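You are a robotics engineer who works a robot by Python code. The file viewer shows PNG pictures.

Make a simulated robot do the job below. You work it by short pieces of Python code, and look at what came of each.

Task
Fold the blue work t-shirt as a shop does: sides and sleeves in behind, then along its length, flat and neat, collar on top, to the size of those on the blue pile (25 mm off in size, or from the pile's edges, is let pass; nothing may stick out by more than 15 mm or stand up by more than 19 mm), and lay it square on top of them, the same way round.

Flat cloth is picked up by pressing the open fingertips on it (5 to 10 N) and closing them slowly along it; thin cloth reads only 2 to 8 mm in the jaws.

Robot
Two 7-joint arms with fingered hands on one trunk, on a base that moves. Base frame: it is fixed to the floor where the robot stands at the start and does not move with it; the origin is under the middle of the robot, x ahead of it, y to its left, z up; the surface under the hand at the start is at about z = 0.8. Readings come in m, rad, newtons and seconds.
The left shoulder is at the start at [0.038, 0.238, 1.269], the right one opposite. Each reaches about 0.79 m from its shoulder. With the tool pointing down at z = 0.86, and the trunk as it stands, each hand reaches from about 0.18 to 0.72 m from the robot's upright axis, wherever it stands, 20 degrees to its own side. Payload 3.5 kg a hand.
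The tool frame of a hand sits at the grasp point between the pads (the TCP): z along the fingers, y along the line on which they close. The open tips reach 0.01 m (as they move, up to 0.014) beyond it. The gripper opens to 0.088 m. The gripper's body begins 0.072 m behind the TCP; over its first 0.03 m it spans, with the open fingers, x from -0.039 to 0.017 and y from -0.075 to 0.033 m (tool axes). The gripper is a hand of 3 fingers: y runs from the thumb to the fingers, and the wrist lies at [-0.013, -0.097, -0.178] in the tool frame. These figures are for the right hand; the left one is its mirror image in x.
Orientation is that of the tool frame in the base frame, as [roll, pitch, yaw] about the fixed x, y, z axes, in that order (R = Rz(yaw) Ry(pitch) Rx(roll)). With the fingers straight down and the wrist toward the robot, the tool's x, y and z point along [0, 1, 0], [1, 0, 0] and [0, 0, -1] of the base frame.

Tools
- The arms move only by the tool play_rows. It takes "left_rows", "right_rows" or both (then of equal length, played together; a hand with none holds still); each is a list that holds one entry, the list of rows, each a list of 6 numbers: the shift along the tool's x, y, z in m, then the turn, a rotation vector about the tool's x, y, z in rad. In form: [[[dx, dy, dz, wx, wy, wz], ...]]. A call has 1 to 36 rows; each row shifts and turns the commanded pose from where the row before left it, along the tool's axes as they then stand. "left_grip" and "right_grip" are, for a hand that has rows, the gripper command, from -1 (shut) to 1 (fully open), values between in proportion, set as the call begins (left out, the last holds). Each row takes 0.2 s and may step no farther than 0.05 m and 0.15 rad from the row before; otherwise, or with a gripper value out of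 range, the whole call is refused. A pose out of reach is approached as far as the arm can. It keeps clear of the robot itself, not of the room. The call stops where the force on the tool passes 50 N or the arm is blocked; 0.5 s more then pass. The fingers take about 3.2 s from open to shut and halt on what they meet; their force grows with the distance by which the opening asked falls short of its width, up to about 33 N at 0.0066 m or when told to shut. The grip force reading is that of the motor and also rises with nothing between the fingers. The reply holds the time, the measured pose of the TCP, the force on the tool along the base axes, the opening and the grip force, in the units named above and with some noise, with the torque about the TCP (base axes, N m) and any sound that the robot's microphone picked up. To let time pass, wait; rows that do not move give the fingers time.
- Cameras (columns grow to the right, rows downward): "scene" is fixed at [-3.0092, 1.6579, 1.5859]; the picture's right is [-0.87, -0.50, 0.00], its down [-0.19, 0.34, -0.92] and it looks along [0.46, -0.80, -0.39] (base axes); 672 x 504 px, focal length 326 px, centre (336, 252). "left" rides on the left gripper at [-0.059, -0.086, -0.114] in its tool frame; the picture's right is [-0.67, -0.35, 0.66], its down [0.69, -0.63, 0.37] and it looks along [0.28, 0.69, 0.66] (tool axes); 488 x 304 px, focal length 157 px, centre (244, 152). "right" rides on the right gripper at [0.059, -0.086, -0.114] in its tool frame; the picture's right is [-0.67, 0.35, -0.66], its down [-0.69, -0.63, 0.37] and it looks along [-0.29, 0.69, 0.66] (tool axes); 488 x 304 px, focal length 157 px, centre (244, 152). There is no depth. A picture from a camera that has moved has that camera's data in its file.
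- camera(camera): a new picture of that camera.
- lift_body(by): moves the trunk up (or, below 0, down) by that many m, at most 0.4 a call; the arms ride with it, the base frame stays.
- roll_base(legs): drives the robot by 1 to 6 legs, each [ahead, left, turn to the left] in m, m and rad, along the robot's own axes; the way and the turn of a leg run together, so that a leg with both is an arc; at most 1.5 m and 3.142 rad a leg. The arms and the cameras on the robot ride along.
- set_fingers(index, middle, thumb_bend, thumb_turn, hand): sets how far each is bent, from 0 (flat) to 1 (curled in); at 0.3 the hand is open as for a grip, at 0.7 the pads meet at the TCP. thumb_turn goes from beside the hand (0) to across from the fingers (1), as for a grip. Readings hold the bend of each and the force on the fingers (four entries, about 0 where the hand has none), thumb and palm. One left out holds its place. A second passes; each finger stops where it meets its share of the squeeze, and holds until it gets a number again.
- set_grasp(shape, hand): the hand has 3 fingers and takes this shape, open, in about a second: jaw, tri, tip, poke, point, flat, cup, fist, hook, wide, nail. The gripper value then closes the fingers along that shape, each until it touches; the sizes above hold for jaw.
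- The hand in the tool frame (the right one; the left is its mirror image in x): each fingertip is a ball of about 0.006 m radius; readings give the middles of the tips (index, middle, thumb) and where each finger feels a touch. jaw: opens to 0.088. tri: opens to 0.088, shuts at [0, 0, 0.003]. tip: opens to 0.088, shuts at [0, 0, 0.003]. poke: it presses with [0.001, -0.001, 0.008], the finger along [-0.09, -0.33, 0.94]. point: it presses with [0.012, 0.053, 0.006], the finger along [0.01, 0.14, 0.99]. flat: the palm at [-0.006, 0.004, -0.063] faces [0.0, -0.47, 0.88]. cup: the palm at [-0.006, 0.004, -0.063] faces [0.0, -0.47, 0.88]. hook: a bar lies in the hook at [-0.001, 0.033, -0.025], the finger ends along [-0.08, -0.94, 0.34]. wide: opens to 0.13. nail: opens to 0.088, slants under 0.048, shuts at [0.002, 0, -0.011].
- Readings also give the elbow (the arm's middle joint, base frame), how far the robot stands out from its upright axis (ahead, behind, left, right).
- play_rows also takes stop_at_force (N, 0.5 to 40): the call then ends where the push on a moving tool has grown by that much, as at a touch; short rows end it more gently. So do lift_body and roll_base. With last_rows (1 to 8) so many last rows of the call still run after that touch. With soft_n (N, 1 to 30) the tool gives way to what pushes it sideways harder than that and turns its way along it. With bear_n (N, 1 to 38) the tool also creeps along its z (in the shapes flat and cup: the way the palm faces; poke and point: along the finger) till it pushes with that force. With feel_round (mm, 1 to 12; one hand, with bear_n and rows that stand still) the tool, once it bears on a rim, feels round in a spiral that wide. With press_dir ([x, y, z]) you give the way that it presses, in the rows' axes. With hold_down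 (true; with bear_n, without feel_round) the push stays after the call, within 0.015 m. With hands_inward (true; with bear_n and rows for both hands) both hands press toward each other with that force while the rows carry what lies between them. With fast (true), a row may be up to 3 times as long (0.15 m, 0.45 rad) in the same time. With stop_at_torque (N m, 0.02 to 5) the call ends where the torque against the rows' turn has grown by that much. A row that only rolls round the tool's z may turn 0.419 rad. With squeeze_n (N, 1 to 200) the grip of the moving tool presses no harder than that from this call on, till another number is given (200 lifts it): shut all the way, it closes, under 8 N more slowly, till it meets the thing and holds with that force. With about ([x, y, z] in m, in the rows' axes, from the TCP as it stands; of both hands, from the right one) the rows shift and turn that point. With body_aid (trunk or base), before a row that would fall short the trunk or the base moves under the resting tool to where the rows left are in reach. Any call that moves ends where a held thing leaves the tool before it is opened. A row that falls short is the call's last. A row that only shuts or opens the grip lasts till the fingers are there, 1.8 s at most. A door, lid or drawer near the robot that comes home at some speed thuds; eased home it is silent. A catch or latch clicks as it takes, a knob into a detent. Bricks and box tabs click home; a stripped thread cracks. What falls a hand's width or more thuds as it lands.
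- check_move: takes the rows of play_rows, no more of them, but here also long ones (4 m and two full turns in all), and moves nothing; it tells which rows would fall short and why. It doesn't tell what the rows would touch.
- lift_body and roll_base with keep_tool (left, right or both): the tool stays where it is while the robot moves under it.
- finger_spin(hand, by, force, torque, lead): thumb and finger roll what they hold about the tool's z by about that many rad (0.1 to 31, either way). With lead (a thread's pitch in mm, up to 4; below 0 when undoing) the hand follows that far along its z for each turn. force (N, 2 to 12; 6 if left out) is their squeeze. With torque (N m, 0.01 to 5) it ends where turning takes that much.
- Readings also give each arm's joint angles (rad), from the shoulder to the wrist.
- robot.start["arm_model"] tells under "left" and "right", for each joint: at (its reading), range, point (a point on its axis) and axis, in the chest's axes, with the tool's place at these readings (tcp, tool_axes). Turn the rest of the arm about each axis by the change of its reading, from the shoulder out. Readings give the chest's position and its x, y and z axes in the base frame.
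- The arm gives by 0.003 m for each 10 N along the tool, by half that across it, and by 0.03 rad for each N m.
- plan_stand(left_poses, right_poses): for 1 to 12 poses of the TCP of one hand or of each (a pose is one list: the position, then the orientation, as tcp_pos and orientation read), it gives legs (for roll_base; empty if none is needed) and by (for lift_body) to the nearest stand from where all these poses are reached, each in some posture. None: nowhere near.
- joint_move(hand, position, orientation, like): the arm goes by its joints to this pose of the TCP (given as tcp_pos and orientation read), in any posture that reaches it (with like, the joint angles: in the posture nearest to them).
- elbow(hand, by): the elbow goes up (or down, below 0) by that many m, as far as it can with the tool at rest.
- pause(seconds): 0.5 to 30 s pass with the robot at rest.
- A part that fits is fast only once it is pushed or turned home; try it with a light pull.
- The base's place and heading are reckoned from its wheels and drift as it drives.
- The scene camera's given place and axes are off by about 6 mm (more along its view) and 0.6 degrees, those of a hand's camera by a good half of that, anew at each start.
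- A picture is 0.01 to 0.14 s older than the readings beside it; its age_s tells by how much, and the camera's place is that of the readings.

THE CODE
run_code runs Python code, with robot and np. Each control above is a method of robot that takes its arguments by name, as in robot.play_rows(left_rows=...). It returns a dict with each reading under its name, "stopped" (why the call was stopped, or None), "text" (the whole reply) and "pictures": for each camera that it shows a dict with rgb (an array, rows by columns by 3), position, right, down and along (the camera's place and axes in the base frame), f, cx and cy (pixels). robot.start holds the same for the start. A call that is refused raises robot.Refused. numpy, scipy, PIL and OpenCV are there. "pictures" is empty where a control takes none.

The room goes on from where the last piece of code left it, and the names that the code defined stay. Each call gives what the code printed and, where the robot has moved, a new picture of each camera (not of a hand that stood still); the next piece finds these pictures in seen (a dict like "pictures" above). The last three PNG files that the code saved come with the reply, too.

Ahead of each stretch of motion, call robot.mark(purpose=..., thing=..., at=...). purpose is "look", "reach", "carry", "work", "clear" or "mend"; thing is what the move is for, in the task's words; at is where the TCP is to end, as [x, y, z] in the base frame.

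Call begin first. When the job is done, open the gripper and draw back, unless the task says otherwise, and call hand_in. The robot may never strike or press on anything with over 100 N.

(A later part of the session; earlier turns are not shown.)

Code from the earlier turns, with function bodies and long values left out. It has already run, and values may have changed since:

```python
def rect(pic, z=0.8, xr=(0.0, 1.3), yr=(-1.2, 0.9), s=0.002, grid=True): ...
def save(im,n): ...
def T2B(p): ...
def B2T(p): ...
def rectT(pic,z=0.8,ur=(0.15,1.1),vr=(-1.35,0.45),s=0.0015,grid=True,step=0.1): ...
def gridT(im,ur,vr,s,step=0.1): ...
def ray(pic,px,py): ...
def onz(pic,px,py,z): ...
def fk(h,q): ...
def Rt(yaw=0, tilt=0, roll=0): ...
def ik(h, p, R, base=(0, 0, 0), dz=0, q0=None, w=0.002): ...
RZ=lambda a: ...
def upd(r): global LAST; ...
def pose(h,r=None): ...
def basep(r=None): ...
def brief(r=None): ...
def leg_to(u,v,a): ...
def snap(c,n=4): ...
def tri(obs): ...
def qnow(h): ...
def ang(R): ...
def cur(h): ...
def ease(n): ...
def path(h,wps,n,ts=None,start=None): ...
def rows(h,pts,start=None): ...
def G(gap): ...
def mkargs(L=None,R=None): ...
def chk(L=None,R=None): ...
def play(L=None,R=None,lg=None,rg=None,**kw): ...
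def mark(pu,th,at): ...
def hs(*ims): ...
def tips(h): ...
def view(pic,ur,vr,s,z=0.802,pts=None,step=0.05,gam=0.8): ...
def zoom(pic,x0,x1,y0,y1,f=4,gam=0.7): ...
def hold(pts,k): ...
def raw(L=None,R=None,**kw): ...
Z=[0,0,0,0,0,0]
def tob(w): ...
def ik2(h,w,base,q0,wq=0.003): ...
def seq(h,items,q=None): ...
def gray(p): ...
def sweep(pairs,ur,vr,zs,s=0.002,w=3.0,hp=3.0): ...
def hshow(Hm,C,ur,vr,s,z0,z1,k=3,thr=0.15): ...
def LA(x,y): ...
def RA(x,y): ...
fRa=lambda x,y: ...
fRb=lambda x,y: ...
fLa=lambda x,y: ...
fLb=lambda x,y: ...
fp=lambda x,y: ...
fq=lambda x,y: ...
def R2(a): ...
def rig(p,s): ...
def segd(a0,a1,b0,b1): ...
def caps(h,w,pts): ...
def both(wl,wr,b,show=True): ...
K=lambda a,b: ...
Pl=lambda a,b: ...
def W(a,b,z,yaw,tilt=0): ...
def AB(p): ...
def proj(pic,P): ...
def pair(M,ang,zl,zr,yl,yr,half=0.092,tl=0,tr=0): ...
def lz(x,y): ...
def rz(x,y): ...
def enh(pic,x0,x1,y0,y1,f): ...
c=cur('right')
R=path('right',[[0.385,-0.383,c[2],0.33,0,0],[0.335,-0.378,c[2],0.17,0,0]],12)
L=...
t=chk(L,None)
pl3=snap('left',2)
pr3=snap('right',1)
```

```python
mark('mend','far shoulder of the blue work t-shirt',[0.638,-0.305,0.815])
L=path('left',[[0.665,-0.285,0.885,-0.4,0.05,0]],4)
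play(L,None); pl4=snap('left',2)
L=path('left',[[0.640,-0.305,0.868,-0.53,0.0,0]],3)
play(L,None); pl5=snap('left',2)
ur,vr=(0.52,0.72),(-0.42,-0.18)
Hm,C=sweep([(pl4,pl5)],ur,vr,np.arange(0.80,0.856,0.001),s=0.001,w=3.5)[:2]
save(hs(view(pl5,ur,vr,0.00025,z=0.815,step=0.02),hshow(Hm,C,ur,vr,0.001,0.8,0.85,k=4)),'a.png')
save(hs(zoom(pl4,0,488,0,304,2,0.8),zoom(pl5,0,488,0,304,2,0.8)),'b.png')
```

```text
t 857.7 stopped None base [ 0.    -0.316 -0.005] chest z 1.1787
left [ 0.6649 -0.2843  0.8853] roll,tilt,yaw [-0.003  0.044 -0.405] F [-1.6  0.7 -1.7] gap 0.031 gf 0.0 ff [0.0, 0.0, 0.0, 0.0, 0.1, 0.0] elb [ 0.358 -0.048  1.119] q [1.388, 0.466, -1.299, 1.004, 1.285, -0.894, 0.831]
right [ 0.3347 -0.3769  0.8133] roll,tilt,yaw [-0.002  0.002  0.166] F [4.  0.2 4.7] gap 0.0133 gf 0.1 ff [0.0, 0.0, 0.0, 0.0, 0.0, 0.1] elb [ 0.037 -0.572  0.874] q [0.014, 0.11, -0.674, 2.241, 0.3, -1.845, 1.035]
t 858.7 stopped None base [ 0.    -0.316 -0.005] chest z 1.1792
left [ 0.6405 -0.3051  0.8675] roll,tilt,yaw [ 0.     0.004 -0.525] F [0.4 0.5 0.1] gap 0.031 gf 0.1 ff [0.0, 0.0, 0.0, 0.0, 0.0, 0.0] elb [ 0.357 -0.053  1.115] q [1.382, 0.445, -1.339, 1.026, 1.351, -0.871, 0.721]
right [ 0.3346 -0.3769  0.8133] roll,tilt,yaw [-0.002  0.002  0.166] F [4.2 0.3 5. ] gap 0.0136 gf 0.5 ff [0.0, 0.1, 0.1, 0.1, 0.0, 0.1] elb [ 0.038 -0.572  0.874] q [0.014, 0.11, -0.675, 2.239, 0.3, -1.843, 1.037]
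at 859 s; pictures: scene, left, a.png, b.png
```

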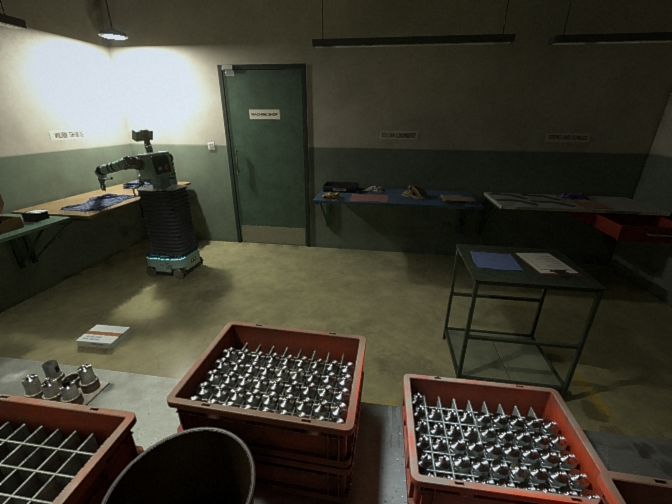

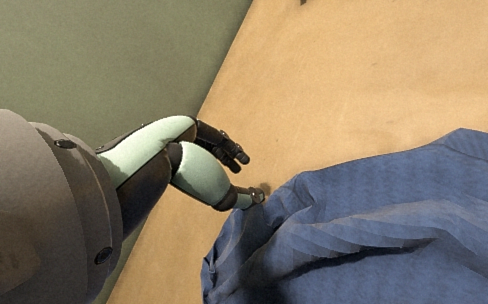

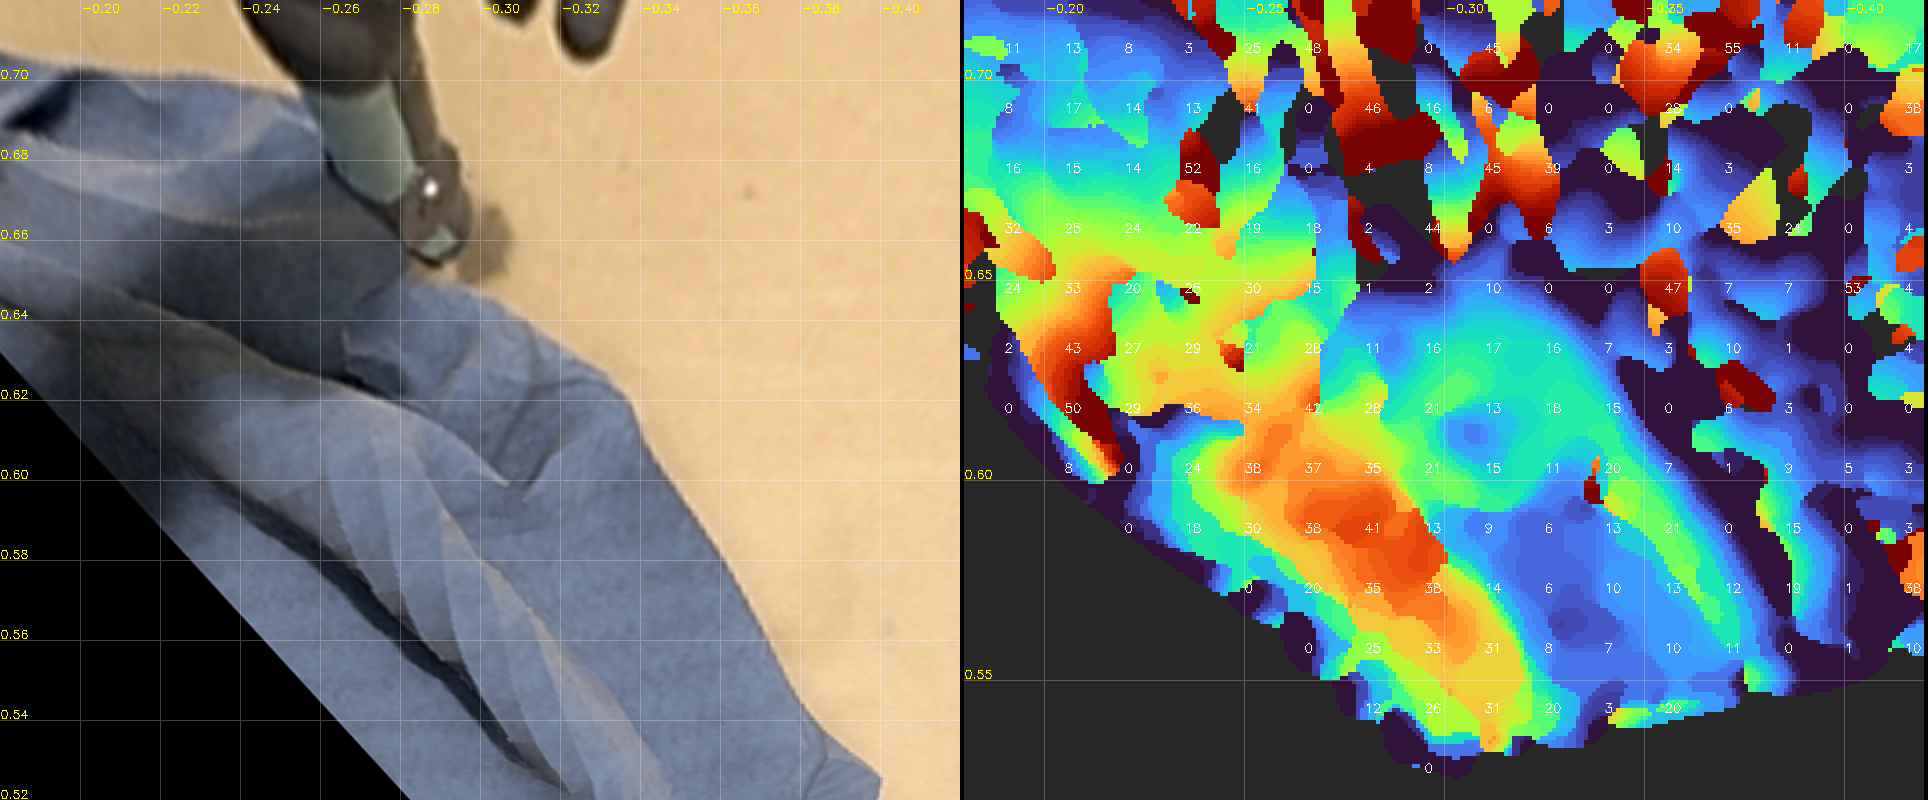

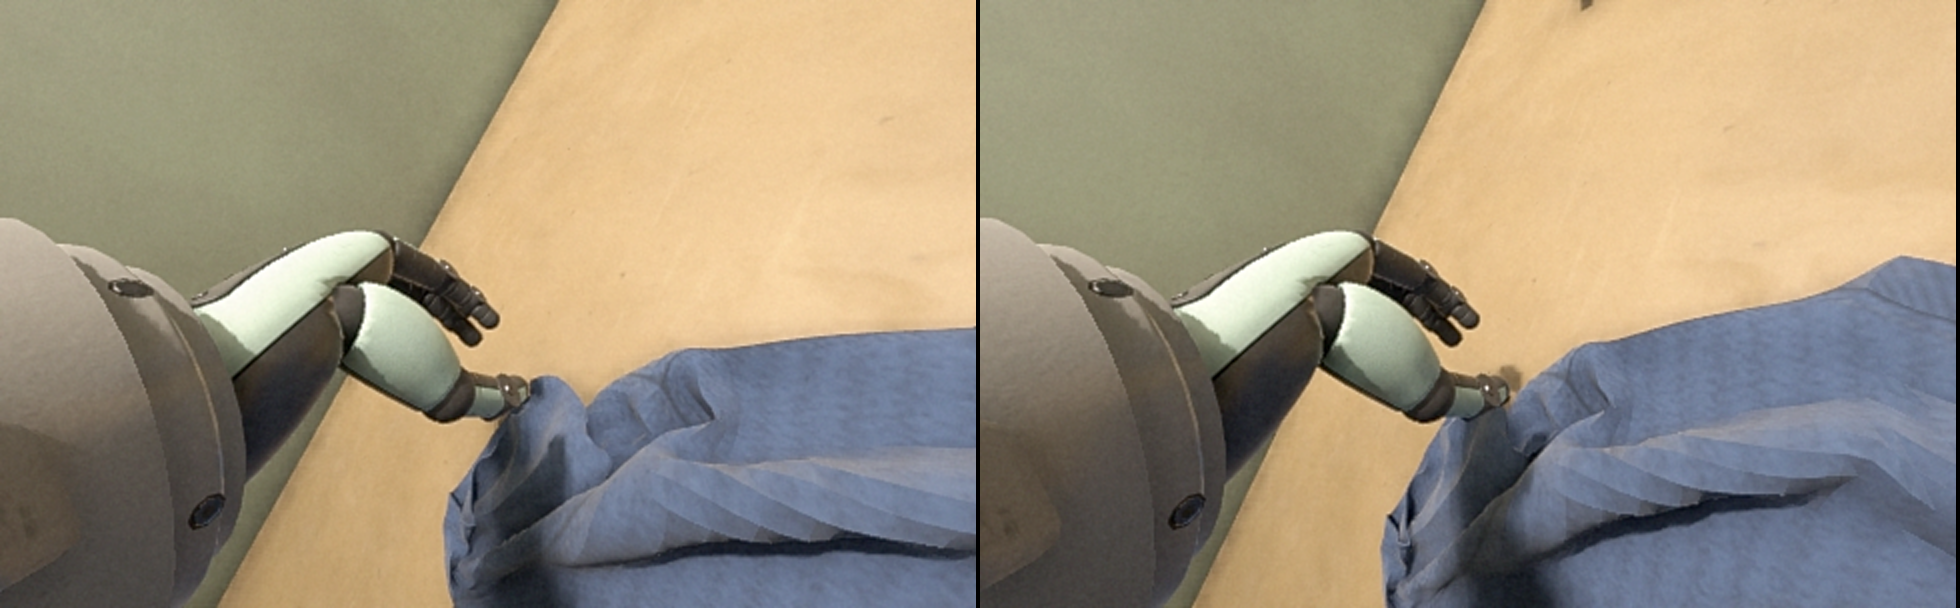

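```python
L=path('left',[[0.633,-0.306,0.84,-0.53,0,0],[0.633,-0.306,0.8145,-0.53,0,0]],5)
play(L,None,lg=0.036)
raw([[0,0,.001,0,0,0]]+[Z]*3,None,bear_n=6)
raw([Z]*8,None,left_grip=-1,squeeze_n=14,bear_n=6)
L=path('left',[[0.636,-0.315,0.832,-0.5,0,0],[0.652,-0.378,0.840,-0.35,0,0]],8)
t=chk(L,None)
if 'short' not in t: play(L,None,stop_at_force=8)
pl4=snap('left',1); pr4=snap('right',1)
save(hs(zoom(pl4,0,488,0,304,2,0.8),zoom(pr4,0,488,0,304,2,0.8)),'b.png')
```

```text
t 860.1 stopped None base [ 0.    -0.316 -0.005] chest z 1.1791
left [ 0.6322 -0.3058  0.8148] roll,tilt,yaw [ 0.003 -0.004 -0.532] F [-2.6 -0.5  0.9] gap 0.036 gf 0.0 ff [0.0, 0.0, 0.0, 0.1, 0.0, 0.0] elb [ 0.35  -0.065  1.085] q [1.304, 0.377, -1.356, 0.935, 1.279, -0.78, 0.674]
right [ 0.3347 -0.3769  0.8133] roll,tilt,yaw [-0.002 -0.     0.166] F [3.9 0.4 4.8] gap 0.0136 gf 0.4 ff [0.0, 0.0, 0.0, 0.0, 0.0, 0.1] elb [ 0.038 -0.572  0.874] q [0.014, 0.11, -0.674, 2.239, 0.3, -1.843, 1.037]
t 861.3 stopped None base [ 0.    -0.316 -0.005] chest z 1.1792
left [ 0.6329 -0.3059  0.811 ] roll,tilt,yaw [ 0.003 -0.004 -0.534] F [-1.5 -1.8  2.9] gap 0.036 gf 0.0 ff [0.0, 0.0, 0.1, 0.0, 0.0, 0.0] elb [ 0.348 -0.069  1.083] q [1.299, 0.365, -1.354, 0.911, 1.283, -0.77, 0.653]
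right [ 0.3344 -0.3769  0.8133] roll,tilt,yaw [-0.002  0.002  0.166] F [4.2 0.3 4.7] gap 0.0136 gf 0.4 ff [0.0, 0.0, 0.1, 0.1, 0.0, 0.1] elb [ 0.038 -0.572  0.874] q [0.014, 0.11, -0.674, 2.239, 0.3, -1.841, 1.037]
t 864.7 stopped None base [ 0.    -0.316 -0.005] chest z 1.1792
left [ 0.6324 -0.3062  0.8116] roll,tilt,yaw [ 0.003 -0.004 -0.534] F [-3.8 -2.   6.2] gap 0.0 gf 14.1 ff [0.0, 0.0, 0.1, 0.0, 0.0, 0.0] elb [ 0.348 -0.069  1.083] q [1.299, 0.363, -1.353, 0.908, 1.285, -0.771, 0.649]
right [ 0.334  -0.377   0.8134] roll,tilt,yaw [-0.002  0.002  0.166] F [4.  0.3 4.5] gap 0.0136 gf 1.1 ff [0.0, 0.0, 0.1, 0.1, 0.0, 0.1] elb [ 0.038 -0.572  0.874] q [0.016, 0.11, -0.674, 2.238, 0.302, -1.841, 1.035]
left_rows max step 0.015 0.032
every row is in reach
left fingertips at the last pose, as now bent (base frame): [[0.746, -0.128, 0.834], [0.746, -0.115, 0.833], [0.735, -0.122, 0.834]]
t 868.9 stopped None base [ 0.    -0.316 -0.005] chest z 1.1791
left [ 0.6527 -0.3779  0.8367] roll,tilt,yaw [-0.002  0.002 -0.347] F [-0.3  1.1  0.2] gap 0.0 gf 14.1 ff [0.0, 0.0, 0.0, 0.1, 0.1, 0.0] elb [ 0.339 -0.171  1.097] q [1.421, 0.044, -1.306, 0.494, 1.264, -0.84, 0.792]
right [ 0.3345 -0.3771  0.8133] roll,tilt,yaw [-0.002 -0.     0.166] F [0.4 1.  4.6] gap 0.0136 gf 0.6 ff [0.0, 0.0, 0.1, 0.1, 0.1, 0.1] elb [ 0.038 -0.572  0.874] q [0.014, 0.11, -0.674, 2.239, 0.302, -1.843, 1.035]
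at 869 s; pictures: scene, left, b.png
```

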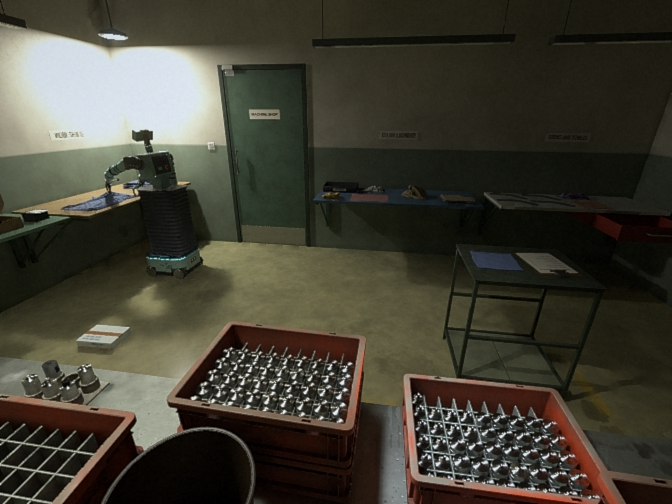

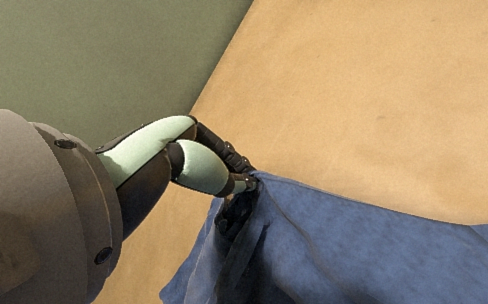

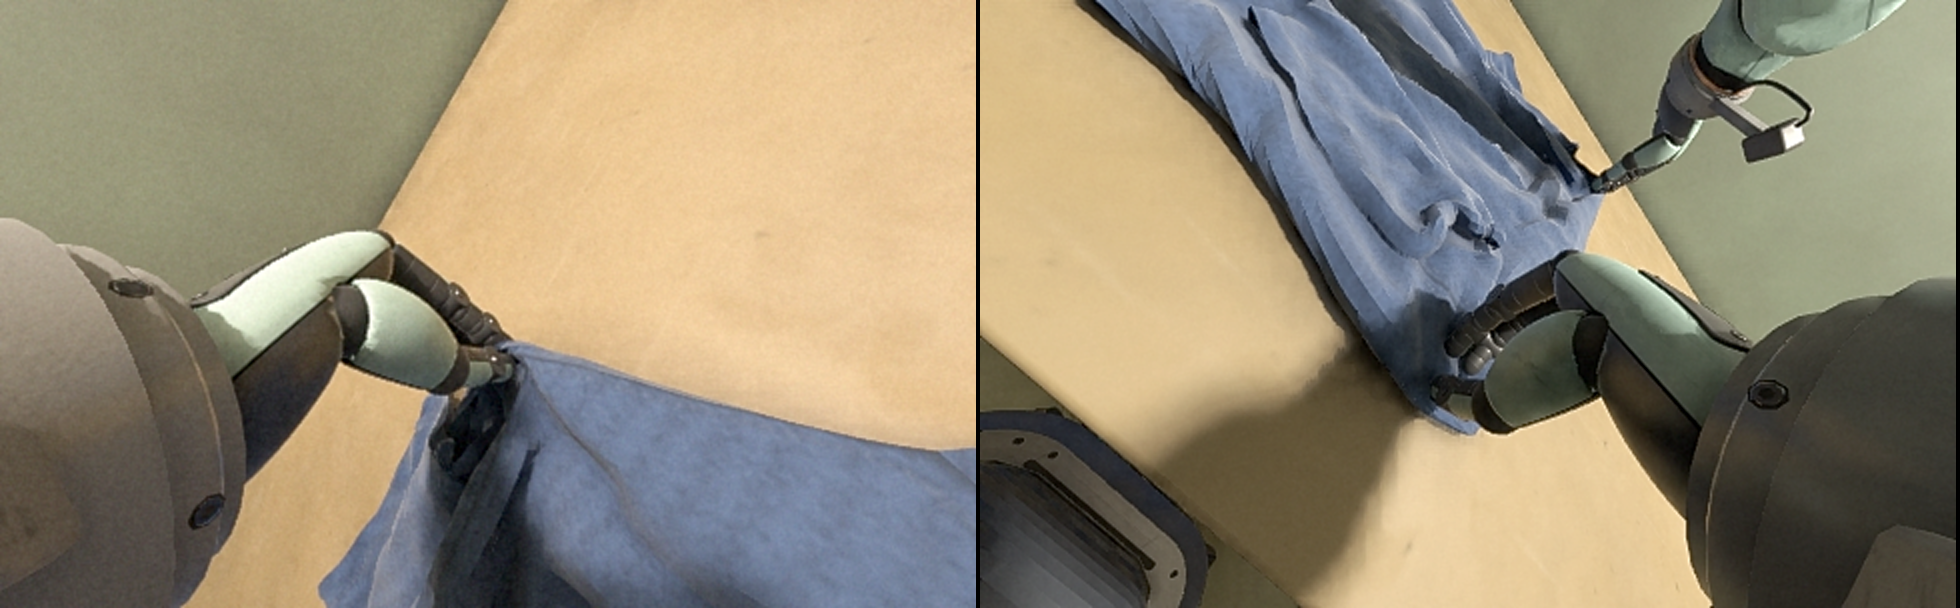

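```python
mark('clear','blue work t-shirt',[0.47,-0.33,0.98])
L=path('left',[[0.658,-0.380,0.818,-0.35,0,0]],3)
R=path('right',[[0.3345,-0.377,0.8175,0.166,0,0]],3)
play(L,R,rg=0.03)
raw([Z]*3,None,left_grip=G(0.024))
L=path('left',[[0.660,-0.378,0.85,-0.35,0,0],[0.62,-0.25,0.94,-0.3,0,0],[0.58,-0.10,0.98,-0.2,0,0]],14)
R=path('right',[[0.336,-0.377,0.85,0.166,0,0],[0.42,-0.38,0.94,0.1,0,0],[0.52,-0.36,0.97,0.0,0,0]],14)
t=chk(L,R)
if 'short' not in t: play(L,R,lg=0.036,rg=0.036)
pl4=snap('left',2); pr4=snap('right',2)
save(hs(zoom(pl4,0,488,0,304,2,0.8),zoom(pr4,0,488,0,304,2,0.8)),'a.png')
save(hs(view(pl4,(0.22,0.85),(-0.55,0.32),0.001,z=0.812),view(pr4,(0.22,0.85),(-0.55,0.32),0.001,z=0.812)),'b.png')
```

```text
t 870.4 stopped None base [ 0.    -0.316 -0.005] chest z 1.1794
left [ 0.6559 -0.3793  0.8265] roll,tilt,yaw [ 0.     0.002 -0.347] F [-1.8  1.   0. ] gap 0.0 gf 13.6 ff [0.0, 0.0, 0.1, 0.0, 0.1, 0.0] elb [ 0.321 -0.213  1.097] q [1.443, -0.106, -1.257, 0.178, 1.368, -0.744, 0.536]
right [ 0.335  -0.3764  0.8155] roll,tilt,yaw [-0.004  0.     0.168] F [-0.4 -0.6  3. ] gap 0.0296 gf 0.0 ff [0.0, 0.0, 0.0, 0.0, 0.0, 0.1] elb [ 0.048 -0.582  0.875] q [0.049, 0.145, -0.698, 2.243, 0.335, -1.876, 1.098]
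t 872.1 stopped None base [ 0.    -0.316 -0.005] chest z 1.1794
left [ 0.656  -0.3794  0.8264] roll,tilt,yaw [ 0.     0.002 -0.347] F [-1.3  0.6  0. ] gap 0.0249 gf 0.1 ff [0.0, 0.0, 0.0, 0.0, 0.0, 0.0] elb [ 0.321 -0.213  1.097] q [1.443, -0.106, -1.257, 0.178, 1.368, -0.744, 0.536]
right [ 0.3353 -0.3766  0.8157] roll,tilt,yaw [-0.004  0.     0.168] F [-0.3 -0.4  2.4] gap 0.0296 gf 0.2 ff [0.0, 0.1, 0.0, 0.1, 0.0, 0.1] elb [ 0.048 -0.582  0.875] q [0.051, 0.145, -0.696, 2.243, 0.335, -1.876, 1.098]
left_rows max step 0.039 0.018
right_rows max step 0.029 0.02
every row is in reach
left fingertips at the last pose, as now bent (base frame): [[0.595, 0.11, 0.976], [0.593, 0.124, 0.977], [0.558, 0.109, 0.978]]
right fingertips at the last pose, as now bent (base frame): [[0.631, -0.142, 0.967], [0.635, -0.155, 0.967], [0.593, -0.161, 0.967]]
t 875.9 stopped None base [ 0.    -0.316 -0.005] chest z 1.1791
left [ 0.5797 -0.0979  0.9797] roll,tilt,yaw [-0.007 -0.    -0.204] F [-1.6  1.2  0.5] gap 0.0348 gf 0.1 ff [0.0, 0.0, 0.1, 0.0, 0.1, 0.1] elb [0.279 0.133 1.196] q [1.363, 1.176, -1.258, 1.756, 1.417, -1.127, 1.154]
right [ 0.5198 -0.3598  0.9701] roll,tilt,yaw [-0.     0.002 -0.   ] F [ 1.2 -0.5  2. ] gap 0.0348 gf 0.0 ff [0.0, 0.1, 0.0, 0.0, 0.0, 0.1] elb [ 0.292 -0.574  0.989] q [0.906, 0.243, -0.531, 1.831, 1.082, -2.344, 1.681]
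at 876 s; pictures: scene, right, left, a.png, b.png
```

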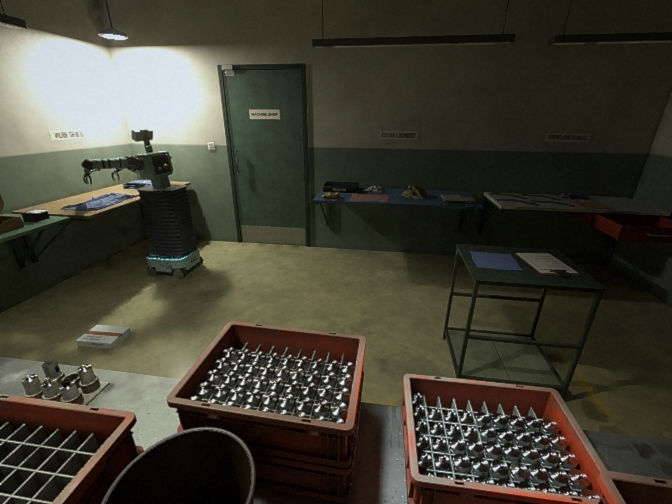

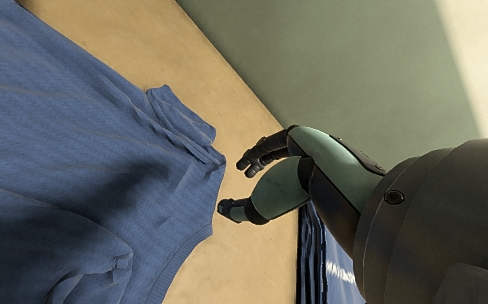

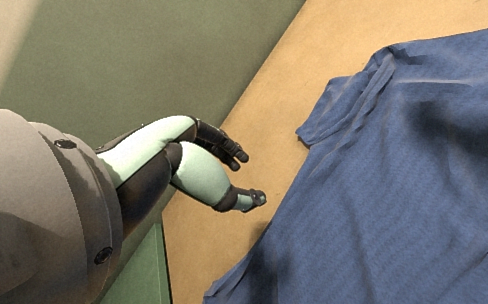

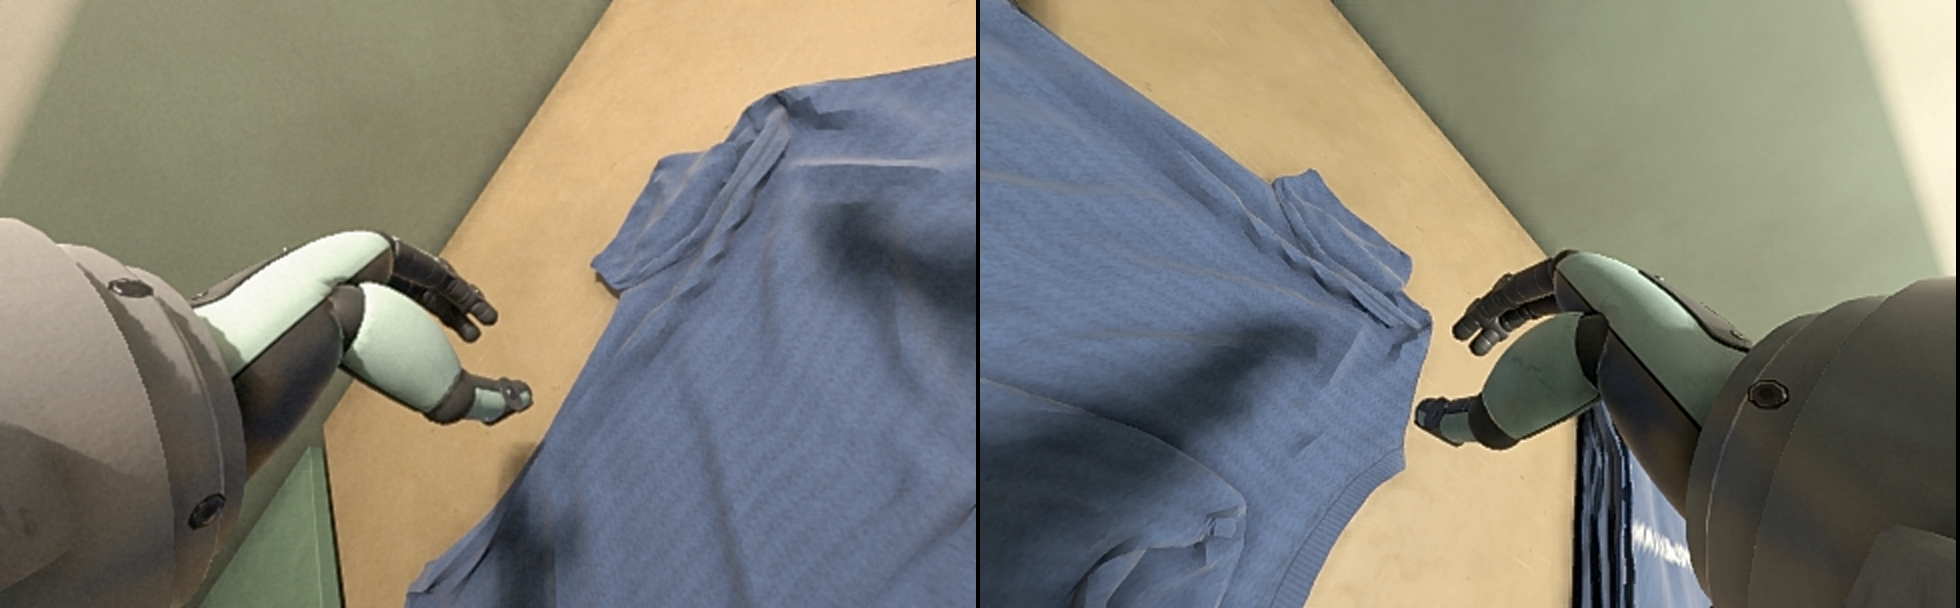

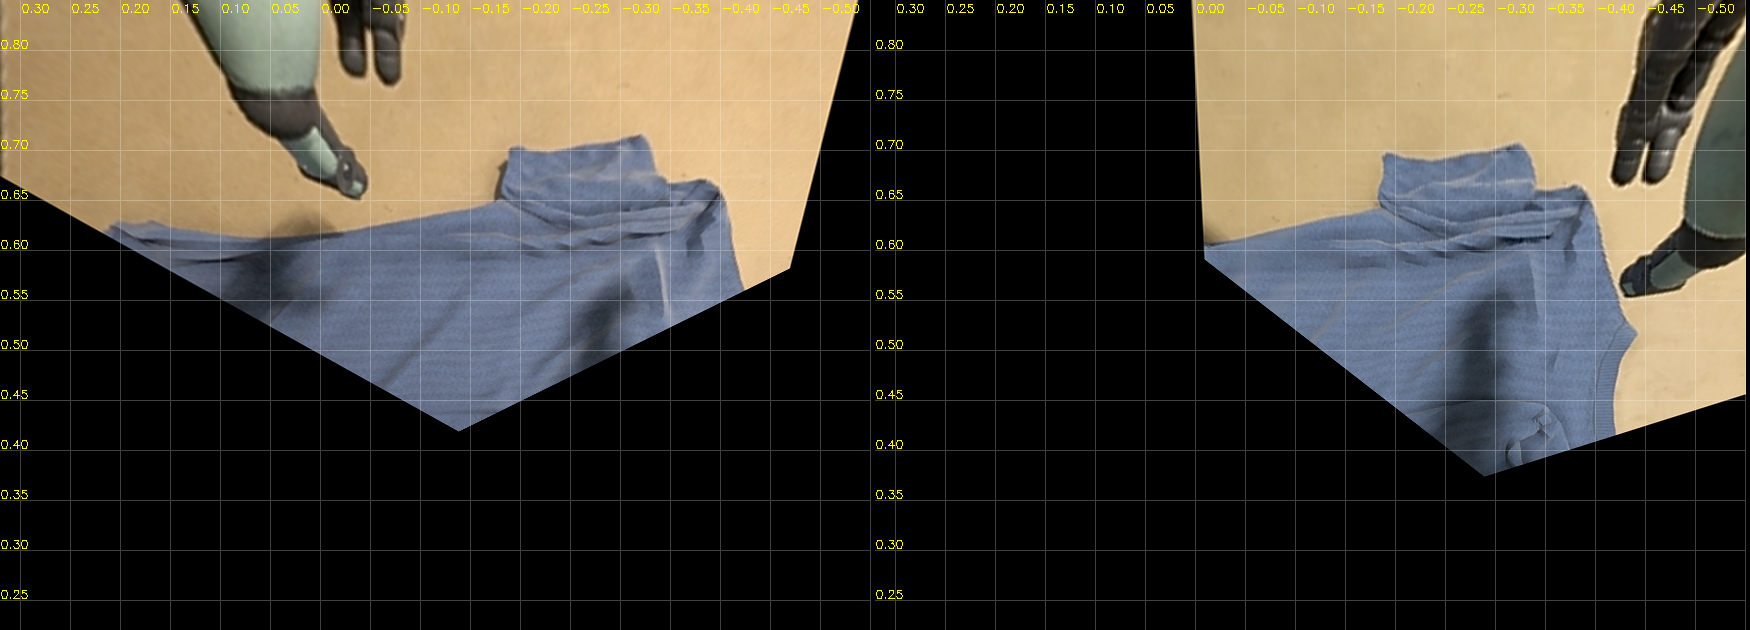

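```python
save(hs(view(pl4,(0.54,0.76),(-0.45,-0.10),0.00036,z=0.810,step=0.02),view(pr4,(0.54,0.76),(-0.45,-0.10),0.00036,z=0.810,step=0.02)),'a.png')
save(hs(enh(pl4,280,430,30,180,6),enh(pr4,110,240,70,190,7)),'b.png')
```

```text
at 876 s; pictures: a.png, b.png
```

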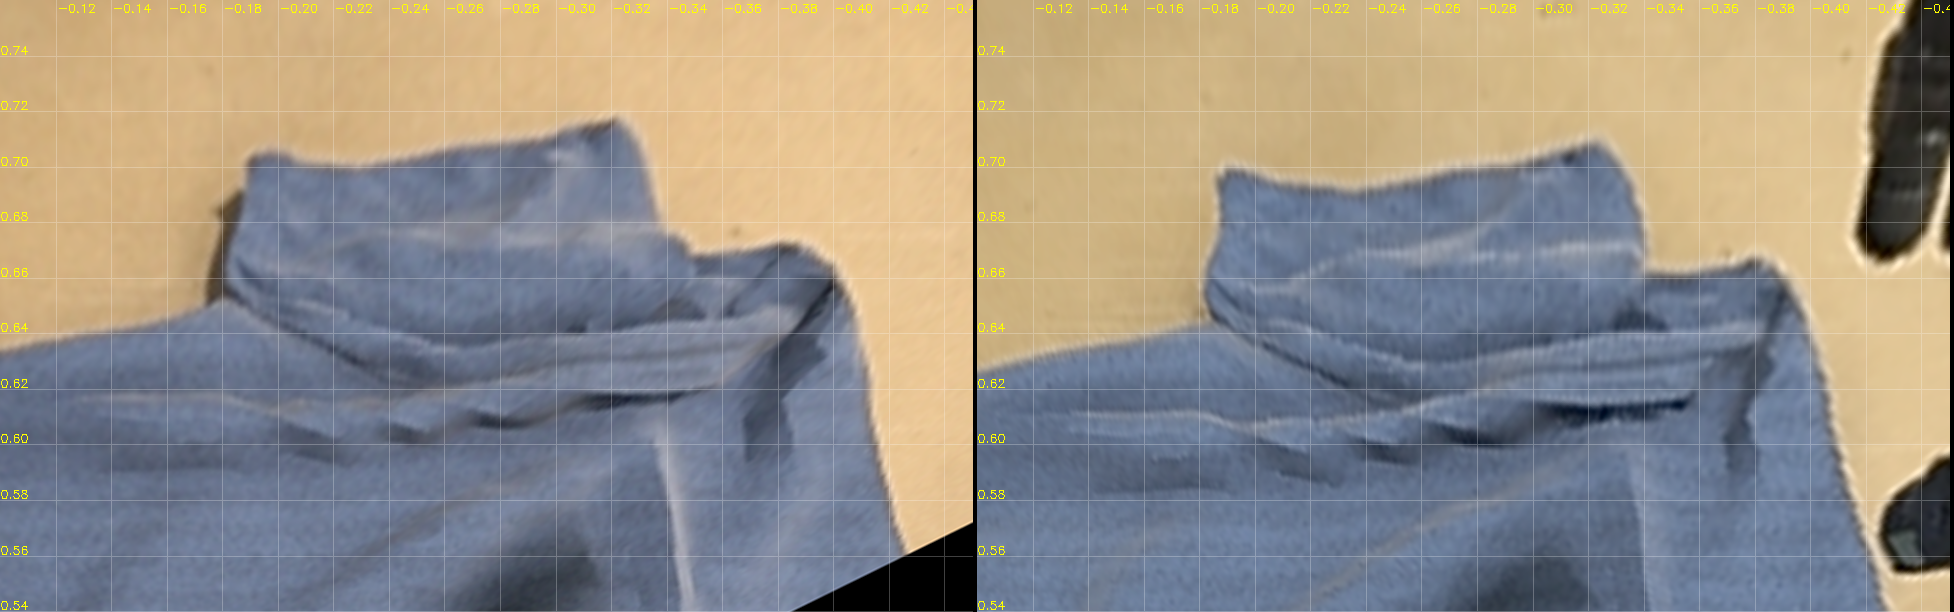

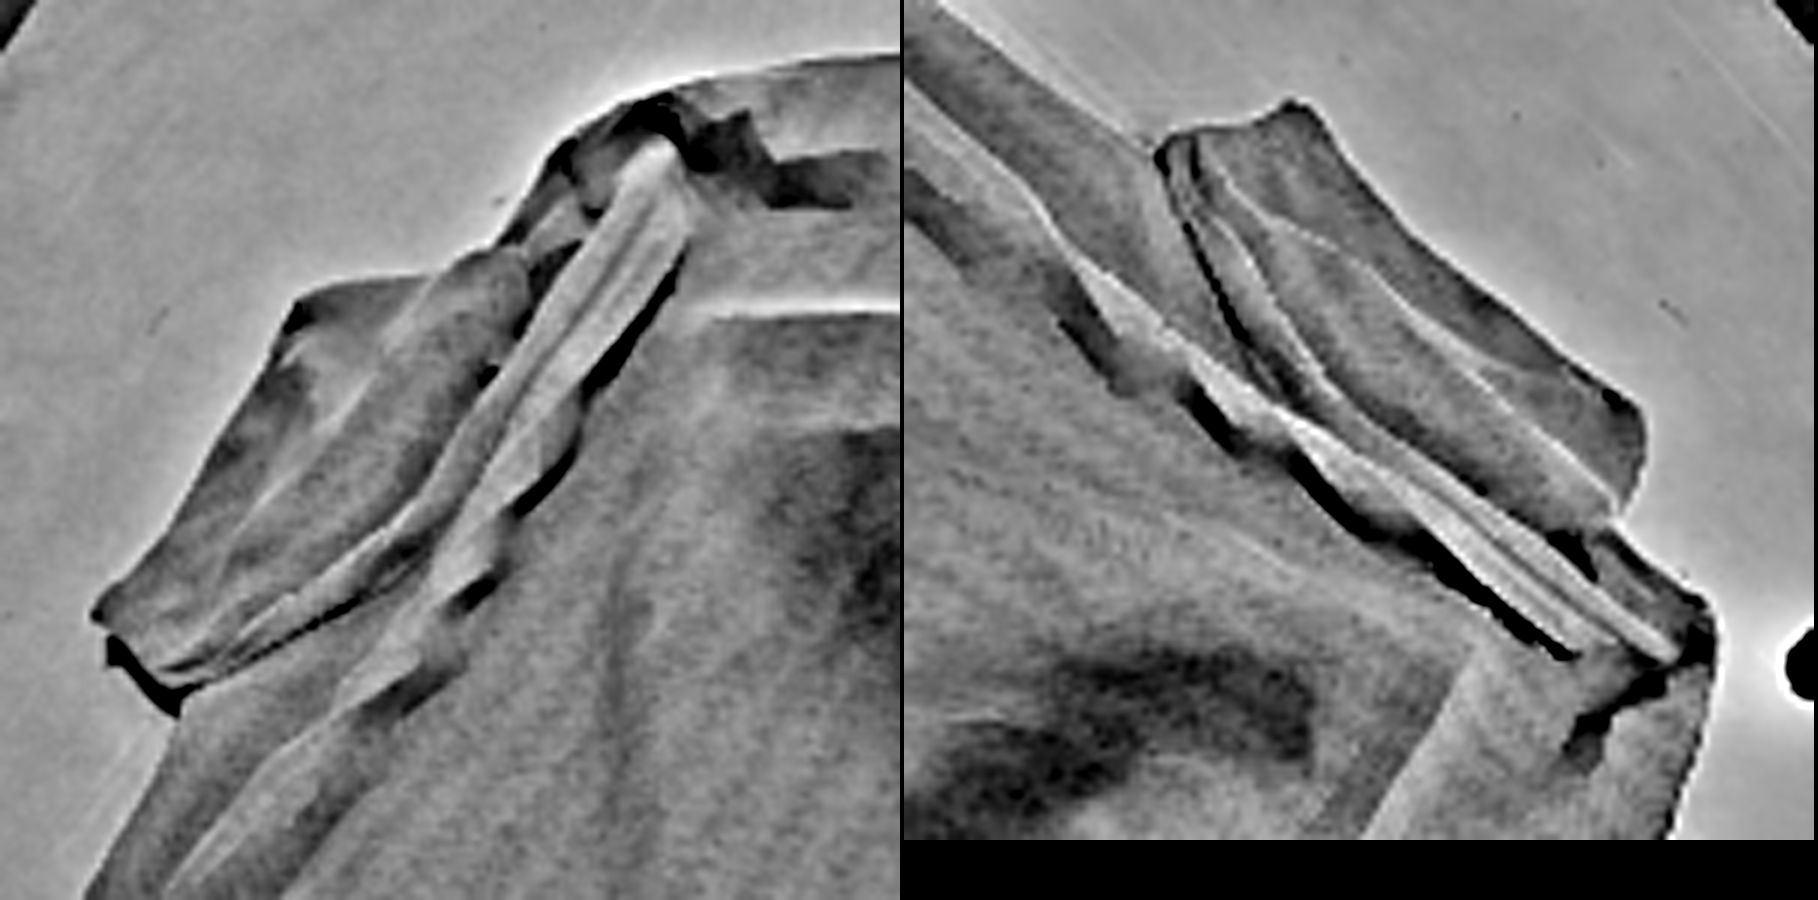

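```python
mark('reach','far hem corner and far sleeve of the blue work t-shirt',[0.58,0.17,0.98])
upd(robot.roll_base(legs=[leg_to(0.004,-0.05,0)],keep_tool='right')); brief()
pl4=snap('left',2); pr4=snap('right',2)
save(hs(zoom(pl4,0,488,0,304,2,0.8),zoom(pr4,0,488,0,304,2,0.8)),'a.png')
save(hs(view(pl4,(0.22,0.85),(-0.55,0.32),0.001,z=0.808),view(pr4,(0.22,0.85),(-0.55,0.32),0.001,z=0.808)),'b.png')
```

```text
t 881.8 stopped None base [ 0.006 -0.045  0.004] chest z 1.1791
left [0.581  0.1773 0.9802] roll,tilt,yaw [-0.005  0.    -0.194] F [-0.8  1.2 -1.1] gap 0.0348 gf 0.2 ff [0.0, 0.1, 0.0, 0.0, 0.0, 0.1] elb [0.279 0.407 1.196] q [1.363, 1.175, -1.258, 1.756, 1.417, -1.129, 1.154]
right [ 0.5211 -0.3537  0.9697] roll,tilt,yaw [0.004 0.002 0.002] F [-0.6  0.3  3. ] gap 0.0348 gf 0.0 ff [0.1, 0.0, 0.0, 0.0, 0.0, 0.0] elb [ 0.205 -0.472  0.991] q [0.541, 0.747, -0.035, 1.974, 1.306, -2.007, 1.1]
at 882 s; pictures: scene, right, left, a.png, b.png
```

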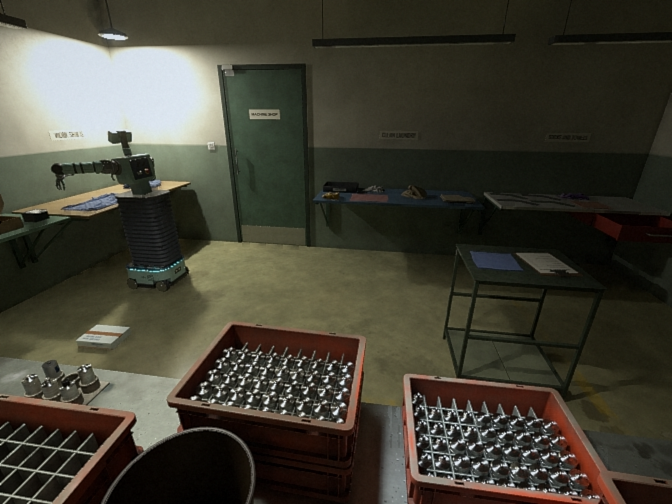

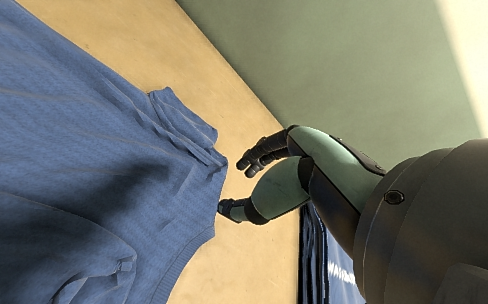

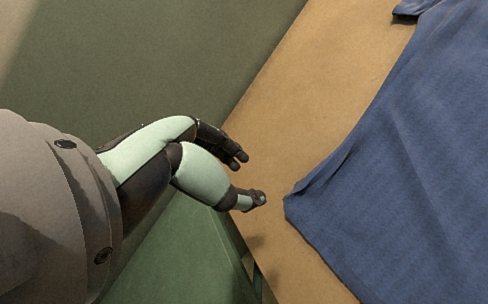

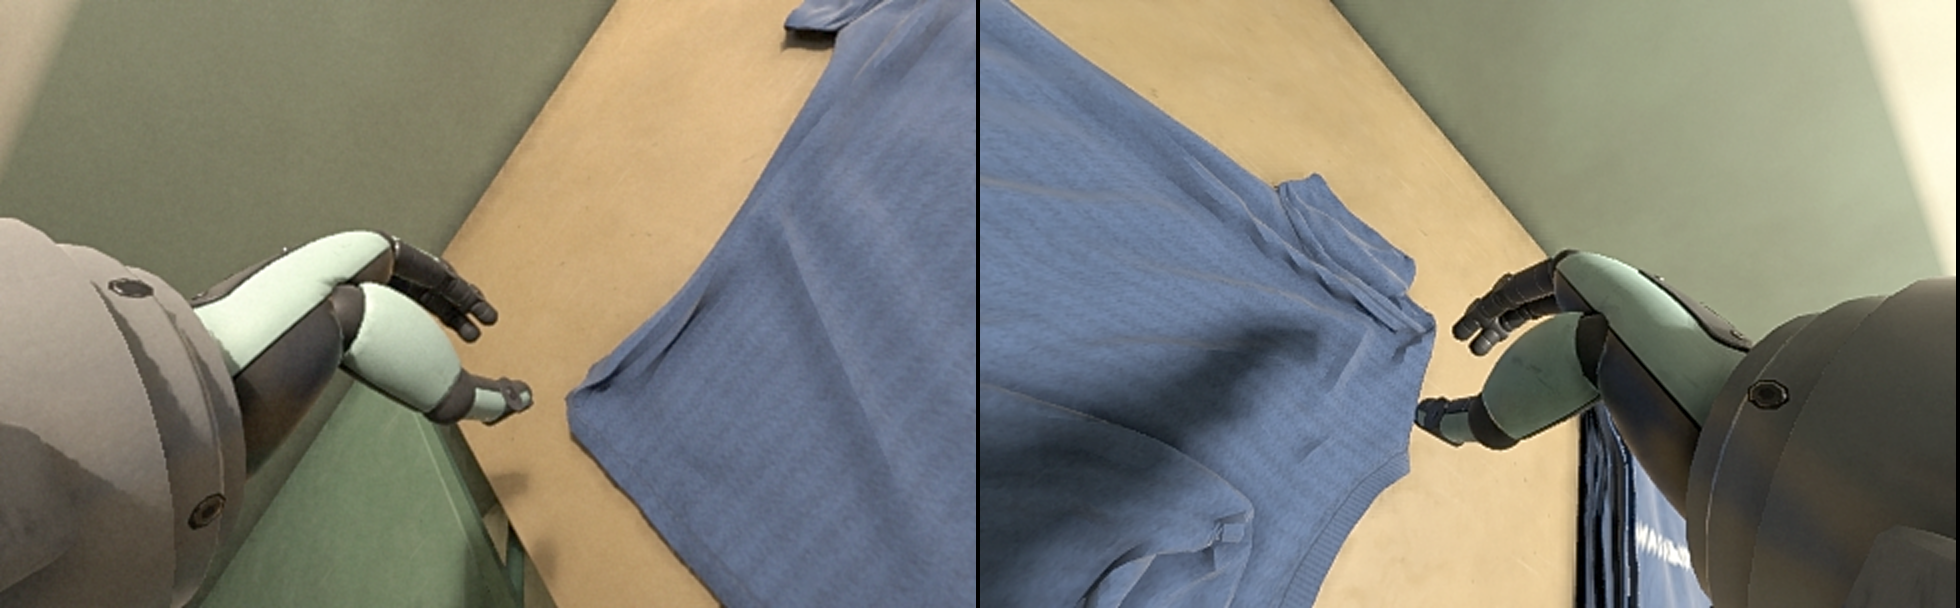

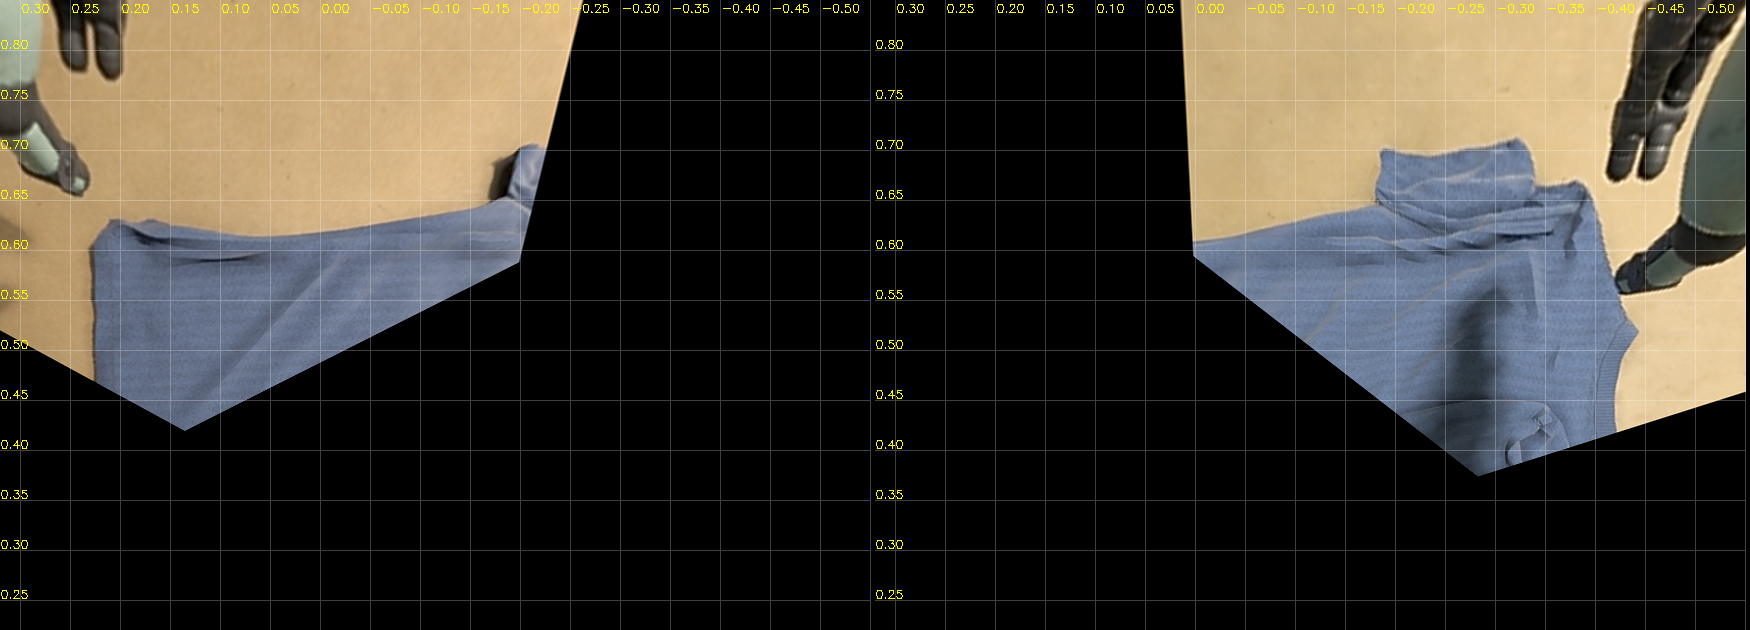

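```python
save(hs(enh(pl4,270,400,110,260,7),view(pl4,(0.52,0.68),(0.05,0.27),0.00025,z=0.808,step=0.02)),'a.png')
```

```text
at 882 s; pictures: a.png
```

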